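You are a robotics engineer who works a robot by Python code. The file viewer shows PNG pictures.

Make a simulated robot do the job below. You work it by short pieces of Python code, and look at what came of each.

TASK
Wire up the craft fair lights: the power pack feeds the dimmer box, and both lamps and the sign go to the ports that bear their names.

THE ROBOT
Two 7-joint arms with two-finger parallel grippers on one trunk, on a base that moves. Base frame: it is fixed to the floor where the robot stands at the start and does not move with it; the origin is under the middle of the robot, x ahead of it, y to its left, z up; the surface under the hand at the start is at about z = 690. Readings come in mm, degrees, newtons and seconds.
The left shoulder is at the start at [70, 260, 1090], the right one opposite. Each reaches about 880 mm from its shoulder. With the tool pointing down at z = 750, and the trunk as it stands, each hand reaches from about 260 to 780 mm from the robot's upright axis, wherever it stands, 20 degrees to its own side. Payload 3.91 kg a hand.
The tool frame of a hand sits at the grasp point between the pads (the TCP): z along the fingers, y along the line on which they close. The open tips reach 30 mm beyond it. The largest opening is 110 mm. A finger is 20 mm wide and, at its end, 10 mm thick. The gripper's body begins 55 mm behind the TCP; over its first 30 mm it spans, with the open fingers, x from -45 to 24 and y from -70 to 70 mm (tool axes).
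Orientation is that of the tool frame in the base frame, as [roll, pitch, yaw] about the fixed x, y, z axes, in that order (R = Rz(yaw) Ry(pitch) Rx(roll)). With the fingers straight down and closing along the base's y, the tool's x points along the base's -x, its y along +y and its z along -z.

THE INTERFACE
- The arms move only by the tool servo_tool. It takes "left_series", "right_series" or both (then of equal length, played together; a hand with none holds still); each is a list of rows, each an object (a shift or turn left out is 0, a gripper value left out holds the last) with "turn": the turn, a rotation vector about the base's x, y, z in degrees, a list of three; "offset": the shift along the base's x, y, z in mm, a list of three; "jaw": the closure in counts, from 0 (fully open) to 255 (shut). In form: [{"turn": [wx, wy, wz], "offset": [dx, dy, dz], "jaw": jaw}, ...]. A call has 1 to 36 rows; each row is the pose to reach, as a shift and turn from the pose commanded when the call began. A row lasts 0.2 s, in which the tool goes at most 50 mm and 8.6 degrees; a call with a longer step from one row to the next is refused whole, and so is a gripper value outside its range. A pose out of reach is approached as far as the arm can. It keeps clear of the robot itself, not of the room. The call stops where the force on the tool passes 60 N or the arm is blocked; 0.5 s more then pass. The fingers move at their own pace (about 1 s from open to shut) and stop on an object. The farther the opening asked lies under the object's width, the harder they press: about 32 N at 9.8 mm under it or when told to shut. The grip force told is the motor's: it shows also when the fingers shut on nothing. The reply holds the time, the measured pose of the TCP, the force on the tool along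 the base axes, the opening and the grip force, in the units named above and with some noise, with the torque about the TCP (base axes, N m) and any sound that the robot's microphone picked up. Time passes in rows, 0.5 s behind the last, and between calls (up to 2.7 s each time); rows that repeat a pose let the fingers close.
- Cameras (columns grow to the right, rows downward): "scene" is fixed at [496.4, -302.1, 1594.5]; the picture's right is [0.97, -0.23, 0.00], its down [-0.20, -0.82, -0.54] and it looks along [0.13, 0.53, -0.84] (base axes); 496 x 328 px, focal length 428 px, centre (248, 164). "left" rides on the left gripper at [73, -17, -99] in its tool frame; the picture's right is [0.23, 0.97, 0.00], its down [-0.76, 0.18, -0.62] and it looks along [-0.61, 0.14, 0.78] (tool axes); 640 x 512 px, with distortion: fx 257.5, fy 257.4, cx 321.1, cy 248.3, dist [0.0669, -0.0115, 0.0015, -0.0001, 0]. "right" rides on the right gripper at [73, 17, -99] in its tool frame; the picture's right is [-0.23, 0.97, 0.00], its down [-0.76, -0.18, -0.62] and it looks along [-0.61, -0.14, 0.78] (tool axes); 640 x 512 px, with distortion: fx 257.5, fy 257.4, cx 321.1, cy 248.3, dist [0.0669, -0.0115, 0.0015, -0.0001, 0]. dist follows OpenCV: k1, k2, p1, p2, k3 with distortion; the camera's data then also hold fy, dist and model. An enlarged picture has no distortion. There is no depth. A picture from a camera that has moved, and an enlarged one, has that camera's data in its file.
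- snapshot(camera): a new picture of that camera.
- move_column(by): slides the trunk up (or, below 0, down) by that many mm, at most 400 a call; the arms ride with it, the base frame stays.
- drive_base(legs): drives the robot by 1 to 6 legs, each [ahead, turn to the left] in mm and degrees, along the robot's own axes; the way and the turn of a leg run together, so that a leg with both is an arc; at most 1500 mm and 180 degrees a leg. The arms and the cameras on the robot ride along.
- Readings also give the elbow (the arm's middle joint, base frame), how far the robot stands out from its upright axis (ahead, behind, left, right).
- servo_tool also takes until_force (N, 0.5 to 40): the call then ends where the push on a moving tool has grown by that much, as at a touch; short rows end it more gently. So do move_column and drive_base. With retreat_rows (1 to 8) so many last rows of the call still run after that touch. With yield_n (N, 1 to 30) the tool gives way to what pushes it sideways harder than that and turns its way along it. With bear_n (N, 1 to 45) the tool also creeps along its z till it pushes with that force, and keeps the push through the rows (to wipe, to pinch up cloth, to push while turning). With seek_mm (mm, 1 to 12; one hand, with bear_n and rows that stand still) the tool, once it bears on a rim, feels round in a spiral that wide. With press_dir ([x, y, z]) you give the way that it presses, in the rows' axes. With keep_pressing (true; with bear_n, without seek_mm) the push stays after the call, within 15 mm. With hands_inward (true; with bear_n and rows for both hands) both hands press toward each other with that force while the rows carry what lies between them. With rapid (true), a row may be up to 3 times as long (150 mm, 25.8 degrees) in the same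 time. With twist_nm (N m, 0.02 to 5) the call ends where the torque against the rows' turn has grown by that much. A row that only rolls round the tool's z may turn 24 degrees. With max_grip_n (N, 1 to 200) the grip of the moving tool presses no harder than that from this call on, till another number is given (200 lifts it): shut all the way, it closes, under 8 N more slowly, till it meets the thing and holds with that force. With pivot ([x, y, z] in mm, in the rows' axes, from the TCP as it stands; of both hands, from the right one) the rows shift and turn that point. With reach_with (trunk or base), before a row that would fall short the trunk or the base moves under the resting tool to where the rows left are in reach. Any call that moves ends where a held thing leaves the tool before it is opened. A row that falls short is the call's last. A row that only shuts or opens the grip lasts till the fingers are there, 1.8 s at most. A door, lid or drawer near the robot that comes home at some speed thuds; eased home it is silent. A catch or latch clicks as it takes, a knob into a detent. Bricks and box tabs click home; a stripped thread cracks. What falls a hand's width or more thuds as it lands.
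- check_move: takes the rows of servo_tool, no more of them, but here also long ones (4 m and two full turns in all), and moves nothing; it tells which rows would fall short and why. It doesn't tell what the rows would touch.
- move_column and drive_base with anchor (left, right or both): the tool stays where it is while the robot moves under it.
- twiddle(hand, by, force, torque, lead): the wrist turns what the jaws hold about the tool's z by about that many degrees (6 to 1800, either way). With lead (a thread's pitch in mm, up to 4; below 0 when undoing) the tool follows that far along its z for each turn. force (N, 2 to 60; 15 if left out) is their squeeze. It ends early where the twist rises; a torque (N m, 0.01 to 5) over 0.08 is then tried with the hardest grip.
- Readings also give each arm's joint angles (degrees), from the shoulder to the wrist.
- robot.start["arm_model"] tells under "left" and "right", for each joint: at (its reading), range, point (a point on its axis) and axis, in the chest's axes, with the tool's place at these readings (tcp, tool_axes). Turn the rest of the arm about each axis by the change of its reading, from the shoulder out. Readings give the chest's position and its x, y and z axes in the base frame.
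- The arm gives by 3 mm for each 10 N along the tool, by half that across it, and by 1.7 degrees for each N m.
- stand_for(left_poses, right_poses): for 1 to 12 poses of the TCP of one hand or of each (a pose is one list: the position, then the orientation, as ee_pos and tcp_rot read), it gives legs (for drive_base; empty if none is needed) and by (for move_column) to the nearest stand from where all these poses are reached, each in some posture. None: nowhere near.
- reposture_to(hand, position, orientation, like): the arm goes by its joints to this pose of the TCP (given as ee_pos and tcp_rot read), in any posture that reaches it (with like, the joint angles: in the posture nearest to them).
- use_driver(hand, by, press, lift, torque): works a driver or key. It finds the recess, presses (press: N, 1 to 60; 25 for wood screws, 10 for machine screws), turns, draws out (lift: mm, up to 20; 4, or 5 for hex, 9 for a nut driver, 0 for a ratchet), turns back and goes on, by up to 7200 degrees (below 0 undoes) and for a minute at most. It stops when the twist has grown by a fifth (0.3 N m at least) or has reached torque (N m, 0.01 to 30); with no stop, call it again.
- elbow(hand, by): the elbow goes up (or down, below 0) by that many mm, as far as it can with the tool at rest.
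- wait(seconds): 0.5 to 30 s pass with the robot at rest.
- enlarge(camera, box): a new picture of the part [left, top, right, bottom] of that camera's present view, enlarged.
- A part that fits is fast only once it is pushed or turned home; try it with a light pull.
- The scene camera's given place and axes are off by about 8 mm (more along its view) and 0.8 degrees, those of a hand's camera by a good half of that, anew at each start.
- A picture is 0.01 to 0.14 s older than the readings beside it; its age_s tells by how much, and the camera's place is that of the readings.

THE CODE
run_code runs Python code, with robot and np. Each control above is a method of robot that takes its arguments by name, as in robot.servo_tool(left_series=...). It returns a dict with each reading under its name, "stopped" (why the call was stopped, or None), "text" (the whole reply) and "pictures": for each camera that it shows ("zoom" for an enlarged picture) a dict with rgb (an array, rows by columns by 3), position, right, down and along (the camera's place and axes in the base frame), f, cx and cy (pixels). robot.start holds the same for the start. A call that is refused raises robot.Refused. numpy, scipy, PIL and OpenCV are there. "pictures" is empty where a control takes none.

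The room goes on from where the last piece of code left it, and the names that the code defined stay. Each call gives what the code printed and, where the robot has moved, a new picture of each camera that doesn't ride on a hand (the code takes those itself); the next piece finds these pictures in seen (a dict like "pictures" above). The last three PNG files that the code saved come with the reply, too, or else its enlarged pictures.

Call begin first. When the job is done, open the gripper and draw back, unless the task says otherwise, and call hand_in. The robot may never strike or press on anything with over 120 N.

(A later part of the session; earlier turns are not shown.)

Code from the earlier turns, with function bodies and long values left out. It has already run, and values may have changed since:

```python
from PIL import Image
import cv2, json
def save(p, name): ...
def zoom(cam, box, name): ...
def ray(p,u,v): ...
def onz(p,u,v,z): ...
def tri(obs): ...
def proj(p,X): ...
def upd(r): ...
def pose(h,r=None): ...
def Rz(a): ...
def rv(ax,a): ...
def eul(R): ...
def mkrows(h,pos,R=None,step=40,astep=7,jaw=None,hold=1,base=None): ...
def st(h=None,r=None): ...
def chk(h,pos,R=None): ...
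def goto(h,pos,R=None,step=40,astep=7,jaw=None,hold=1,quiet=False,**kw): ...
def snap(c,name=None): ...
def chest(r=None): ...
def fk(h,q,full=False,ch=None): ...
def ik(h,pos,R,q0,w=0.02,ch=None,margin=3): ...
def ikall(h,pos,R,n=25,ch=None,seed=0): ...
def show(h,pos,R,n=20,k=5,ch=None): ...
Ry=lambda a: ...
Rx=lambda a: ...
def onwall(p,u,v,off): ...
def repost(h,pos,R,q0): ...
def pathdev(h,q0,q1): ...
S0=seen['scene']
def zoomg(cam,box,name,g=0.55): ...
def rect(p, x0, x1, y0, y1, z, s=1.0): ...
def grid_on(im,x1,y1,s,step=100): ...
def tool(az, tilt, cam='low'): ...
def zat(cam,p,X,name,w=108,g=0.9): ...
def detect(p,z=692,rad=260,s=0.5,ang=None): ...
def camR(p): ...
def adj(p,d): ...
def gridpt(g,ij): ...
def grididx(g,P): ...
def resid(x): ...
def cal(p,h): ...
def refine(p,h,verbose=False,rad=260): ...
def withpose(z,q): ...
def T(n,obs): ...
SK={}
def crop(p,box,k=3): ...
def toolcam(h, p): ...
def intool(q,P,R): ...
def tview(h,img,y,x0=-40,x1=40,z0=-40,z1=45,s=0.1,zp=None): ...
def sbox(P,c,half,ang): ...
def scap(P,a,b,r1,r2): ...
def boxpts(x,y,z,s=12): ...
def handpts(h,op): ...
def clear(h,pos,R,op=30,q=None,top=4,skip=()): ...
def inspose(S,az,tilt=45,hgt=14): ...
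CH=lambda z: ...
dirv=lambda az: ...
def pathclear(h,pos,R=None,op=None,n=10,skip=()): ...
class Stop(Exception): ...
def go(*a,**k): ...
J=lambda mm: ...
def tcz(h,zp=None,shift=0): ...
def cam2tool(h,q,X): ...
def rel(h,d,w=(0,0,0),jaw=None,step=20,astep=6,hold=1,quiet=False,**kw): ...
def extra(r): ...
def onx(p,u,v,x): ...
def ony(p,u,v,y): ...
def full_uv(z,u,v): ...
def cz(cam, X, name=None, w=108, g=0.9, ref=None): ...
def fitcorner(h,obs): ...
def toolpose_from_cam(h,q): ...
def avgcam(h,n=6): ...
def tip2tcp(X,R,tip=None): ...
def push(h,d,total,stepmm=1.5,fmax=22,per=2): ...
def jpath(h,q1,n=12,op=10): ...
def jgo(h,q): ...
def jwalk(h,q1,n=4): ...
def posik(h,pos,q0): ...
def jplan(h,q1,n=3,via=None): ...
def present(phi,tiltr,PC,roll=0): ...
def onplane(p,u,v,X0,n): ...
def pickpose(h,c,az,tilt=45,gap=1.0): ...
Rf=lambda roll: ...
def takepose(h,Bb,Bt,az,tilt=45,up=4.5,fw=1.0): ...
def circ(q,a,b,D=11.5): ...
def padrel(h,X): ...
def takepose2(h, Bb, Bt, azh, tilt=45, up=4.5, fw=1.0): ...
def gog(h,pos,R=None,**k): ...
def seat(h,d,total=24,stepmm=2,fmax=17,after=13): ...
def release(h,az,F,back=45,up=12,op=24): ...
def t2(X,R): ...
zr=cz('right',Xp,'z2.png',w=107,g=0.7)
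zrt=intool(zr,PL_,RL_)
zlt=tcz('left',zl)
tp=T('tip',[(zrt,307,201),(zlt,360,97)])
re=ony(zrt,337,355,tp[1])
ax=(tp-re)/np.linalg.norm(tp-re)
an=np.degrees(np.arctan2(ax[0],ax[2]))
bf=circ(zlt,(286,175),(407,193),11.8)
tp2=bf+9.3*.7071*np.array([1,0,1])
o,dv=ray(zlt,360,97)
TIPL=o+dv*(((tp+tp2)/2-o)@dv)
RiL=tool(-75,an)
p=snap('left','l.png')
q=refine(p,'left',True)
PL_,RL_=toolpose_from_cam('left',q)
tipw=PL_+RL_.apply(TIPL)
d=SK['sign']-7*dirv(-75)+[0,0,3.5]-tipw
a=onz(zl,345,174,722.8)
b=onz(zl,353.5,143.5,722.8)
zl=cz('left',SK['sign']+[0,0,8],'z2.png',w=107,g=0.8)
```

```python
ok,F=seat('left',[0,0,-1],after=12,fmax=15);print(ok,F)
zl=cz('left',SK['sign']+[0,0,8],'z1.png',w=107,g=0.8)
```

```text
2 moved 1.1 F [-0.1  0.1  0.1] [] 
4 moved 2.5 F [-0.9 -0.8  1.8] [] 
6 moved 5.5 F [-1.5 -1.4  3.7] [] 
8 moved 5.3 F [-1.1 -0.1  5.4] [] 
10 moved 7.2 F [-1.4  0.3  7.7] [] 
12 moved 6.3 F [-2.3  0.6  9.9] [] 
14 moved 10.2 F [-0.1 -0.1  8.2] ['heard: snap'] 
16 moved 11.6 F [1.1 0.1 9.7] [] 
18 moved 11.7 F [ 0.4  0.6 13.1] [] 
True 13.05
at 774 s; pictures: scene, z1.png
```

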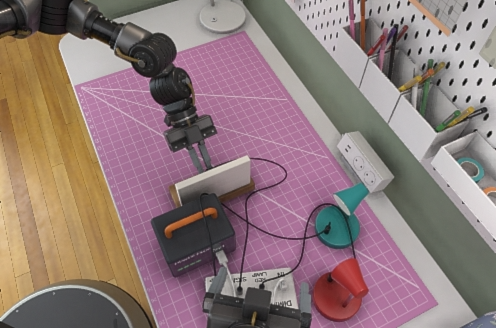

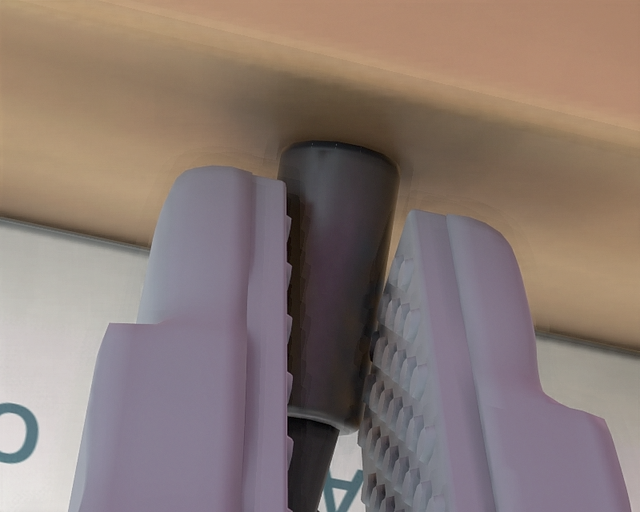

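```python
release('left',-75,F,back=55,up=25)
zl=cz('left',SK['sign']+[0,0,15],'z1.png',w=160,g=0.8)
gog('left',[520,400,930],tool(-60,40),jaw=0,step=20)
gog('right',[520,-200,900],tool(72,25),jaw=0)
p2=snap('right','r.png');zr=cz('right',[570,-30,745],'z2.png',w=230,g=0.8)
```

```text
>> left joints allow a turn about the tool's z of: [230.0, -130.0]
  >> left_mean force: [0.17, -0.22, 0.29]
  >> right_mean force: [-0.4, 0.18, 0.23]
  >> left joints allow a turn about the tool's z of: [230.0, -130.0]
left pos [510.3 310.3 780.2] rot [-179.7   43.9  105.5] F [ 0.2 -0.5 -0.5] T [-0.03, 0.01, 0.0] open 24.1 ff 0.2 J [ 58  60 -80  94 -42  16  45] elb [ 254  574 1057] stopped None
  >> left joints allow a turn about the tool's z of: [230.0, -130.0]
left pos [519.8 399.9 929.3] rot [179.9  40.2 119.8] F [0.2 1.  0.3] T [0.0, 0.0, 0.0] open 109.6 ff 0.0 J [ 71  73 -70 102 -58  16  62] elb [ 202  616 1130] stopped None
right pos [ 521.7 -199.8  900.7] rot [ 179.9   25.1 -108.5] F [-0.8 -0.3  0.4] T [-0.04, 0.04, 0.0] open 110.0 ff 0.1 J [ 88  45 -91 110 -63   0  83] elb [ 360 -504 1153] stopped None
at 783 s; pictures: scene, z1.png, r.png, z2.png
```

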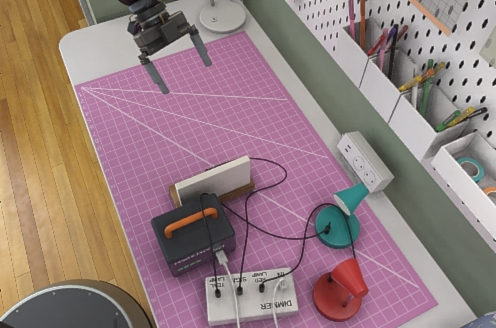

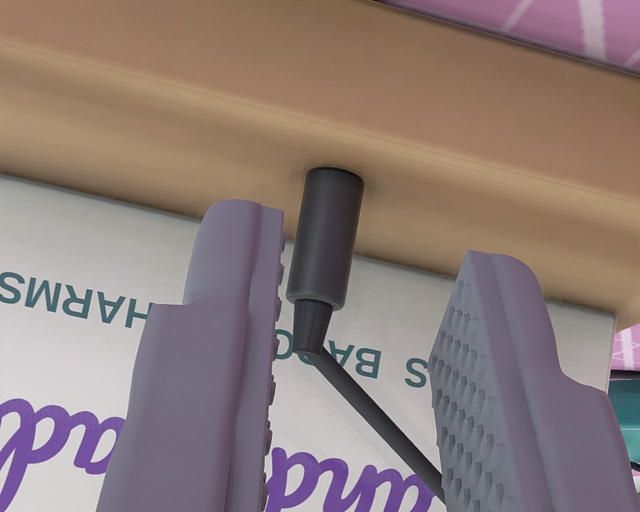

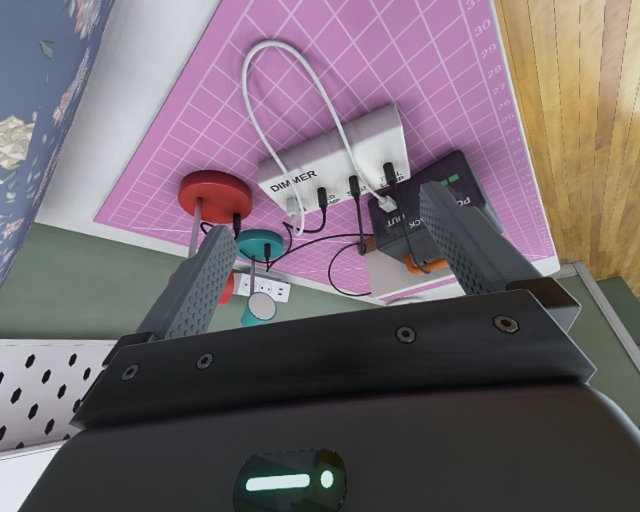

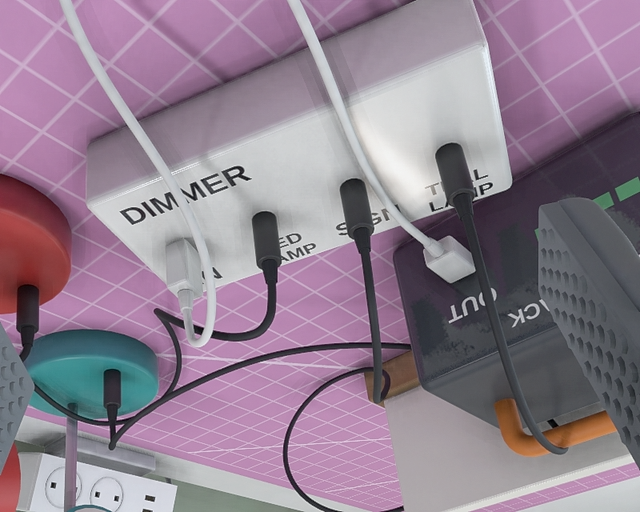

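```python
upd(robot.wait(seconds=5))
q=refine(snap('right'),'right',True);ims=[]
for k,off in [('OUT',[2,-8,0]),('IN',[0,0,12]),('RED',[0,0,12]),('SIGN',[0,0,12]),('TEAL',[0,0,12]),('redl',[0,0,12]),('teall',[0,0,12])]:
    z=zat('right',q,SK[k]+off,'tmp_.png',w=107);im=z['rgb'].copy();zq=withpose(z,q)
    u,v=proj(zq,[SK[k]])[0];cv2.drawMarker(im,(int(u),int(v)),(255,255,0),cv2.MARKER_CROSS,10,1)
    uc,vc=proj(zq,[SK[k]+off])[0];ims.append(im[int(vc)-125:int(vc)+125,int(uc)-125:int(uc)+125])
ql=refine(snap('left'),'left',True);z=zat('left',ql,SK['sign']+[0,0,12],'tmp_.png',w=107);im=z['rgb'].copy();zq=withpose(z,ql)
u,v=proj(zq,[SK['sign']])[0];cv2.drawMarker(im,(int(u),int(v)),(255,255,0),cv2.MARKER_CROSS,10,1);uc,vc=proj(zq,[SK['sign']+[0,0,12]])[0];ims.append(im[int(vc)-125:int(vc)+125,int(uc)-125:int(uc)+125])
Image.fromarray(np.vstack([np.hstack(ims[:4]),np.hstack(ims[4:])])).save('a.png')
S1=snap('scene')
Image.fromarray(((S0['rgb'].astype(float)+S1['rgb'])/2).astype(np.uint8)).resize((992,656),Image.BICUBIC).save('b.png')
zoomg('scene',[140,135,390,328],'c.png',0.9);
```

```text
refine 60 [-1.34, -0.07, -0.21, -0.04, 0.06, 0.07]
refine 69 [-1.45, 0.47, -1.51, -0.09, 0.06, -0.05]
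at 788 s; pictures: scene, a.png, b.png, c.png
```

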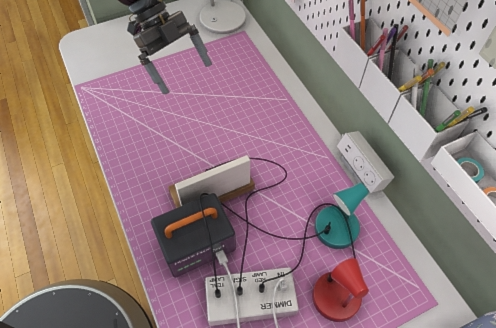

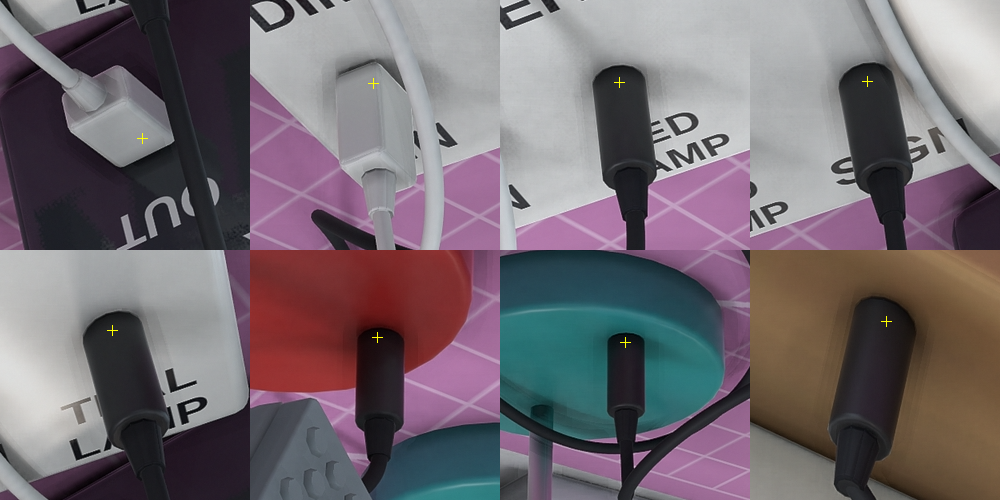

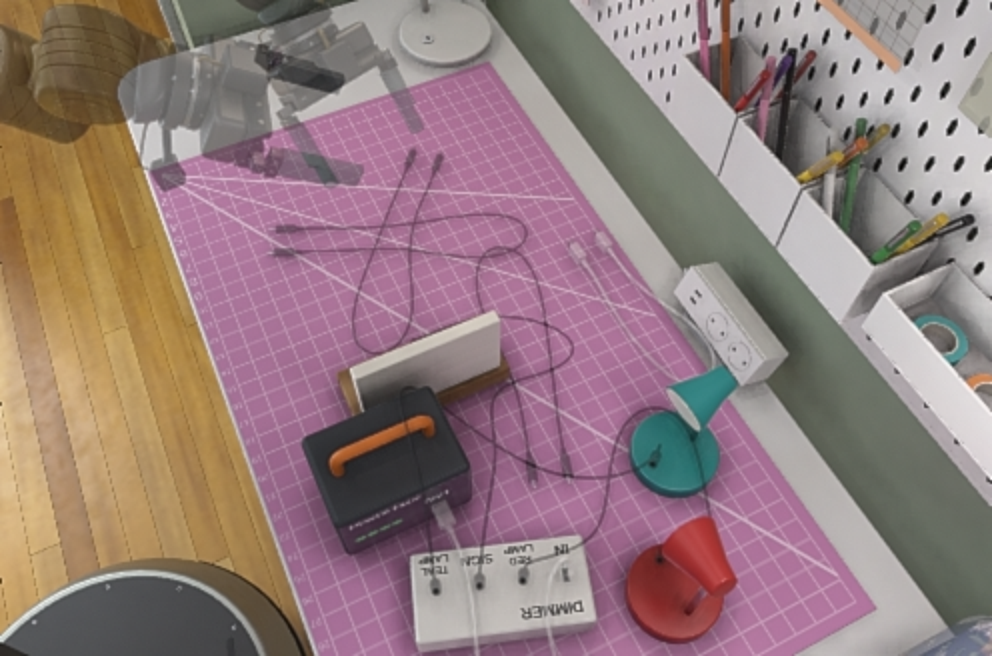

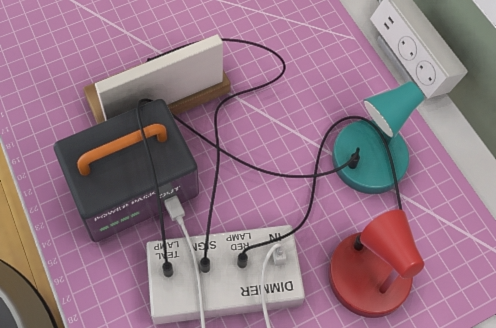

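```python
gog('right',[480,-220,1000],tool(65,45))
gog('left',[480,400,1010],tool(-50,50))
r=upd(robot.wait(seconds=2));st()
```

```text
right pos [ 478.3 -220.9  998.3] rot [-179.8   44.8 -115. ] F [0.2 0.7 0.3] T [0.02, -0.02, 0.01] open 110.0 ff 0.0 J [ 87  63 -80 128 -52   3  92] elb [ 268 -584 1161] stopped None
left pos [ 482.2  400.  1010.5] rot [-179.6   49.6  130.3] F [ 0.7  0.2 -0.3] T [0.02, -0.03, -0.01] open 109.6 ff 0.0 J [ 70  86 -64 118 -48  15  79] elb [ 128  638 1159] stopped None
left pos [ 481.7  400.  1010.6] rot [-179.7   49.6  130.1] F [-0.1  0.4 -0.2] T [0.02, 0.0, 0.0] open 109.6 ff 0.1 J [ 70  86 -64 118 -48  15  79] elb [ 128  638 1159] stopped None
right pos [ 478.3 -220.9  998.1] rot [-179.8   44.7 -115. ] F [-0.1  0.2 -1.1] T [0.02, 0.02, 0.0] open 110.0 ff 0.0 J [ 87  63 -80 128 -52   3  92] elb [ 268 -584 1161] stopped None
at 793 s; pictures: scene
```

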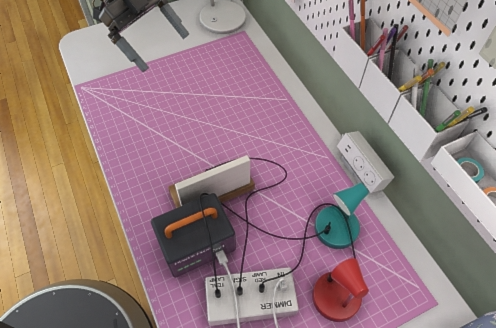

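Request:
hand_in()

```text
Handed in.
```

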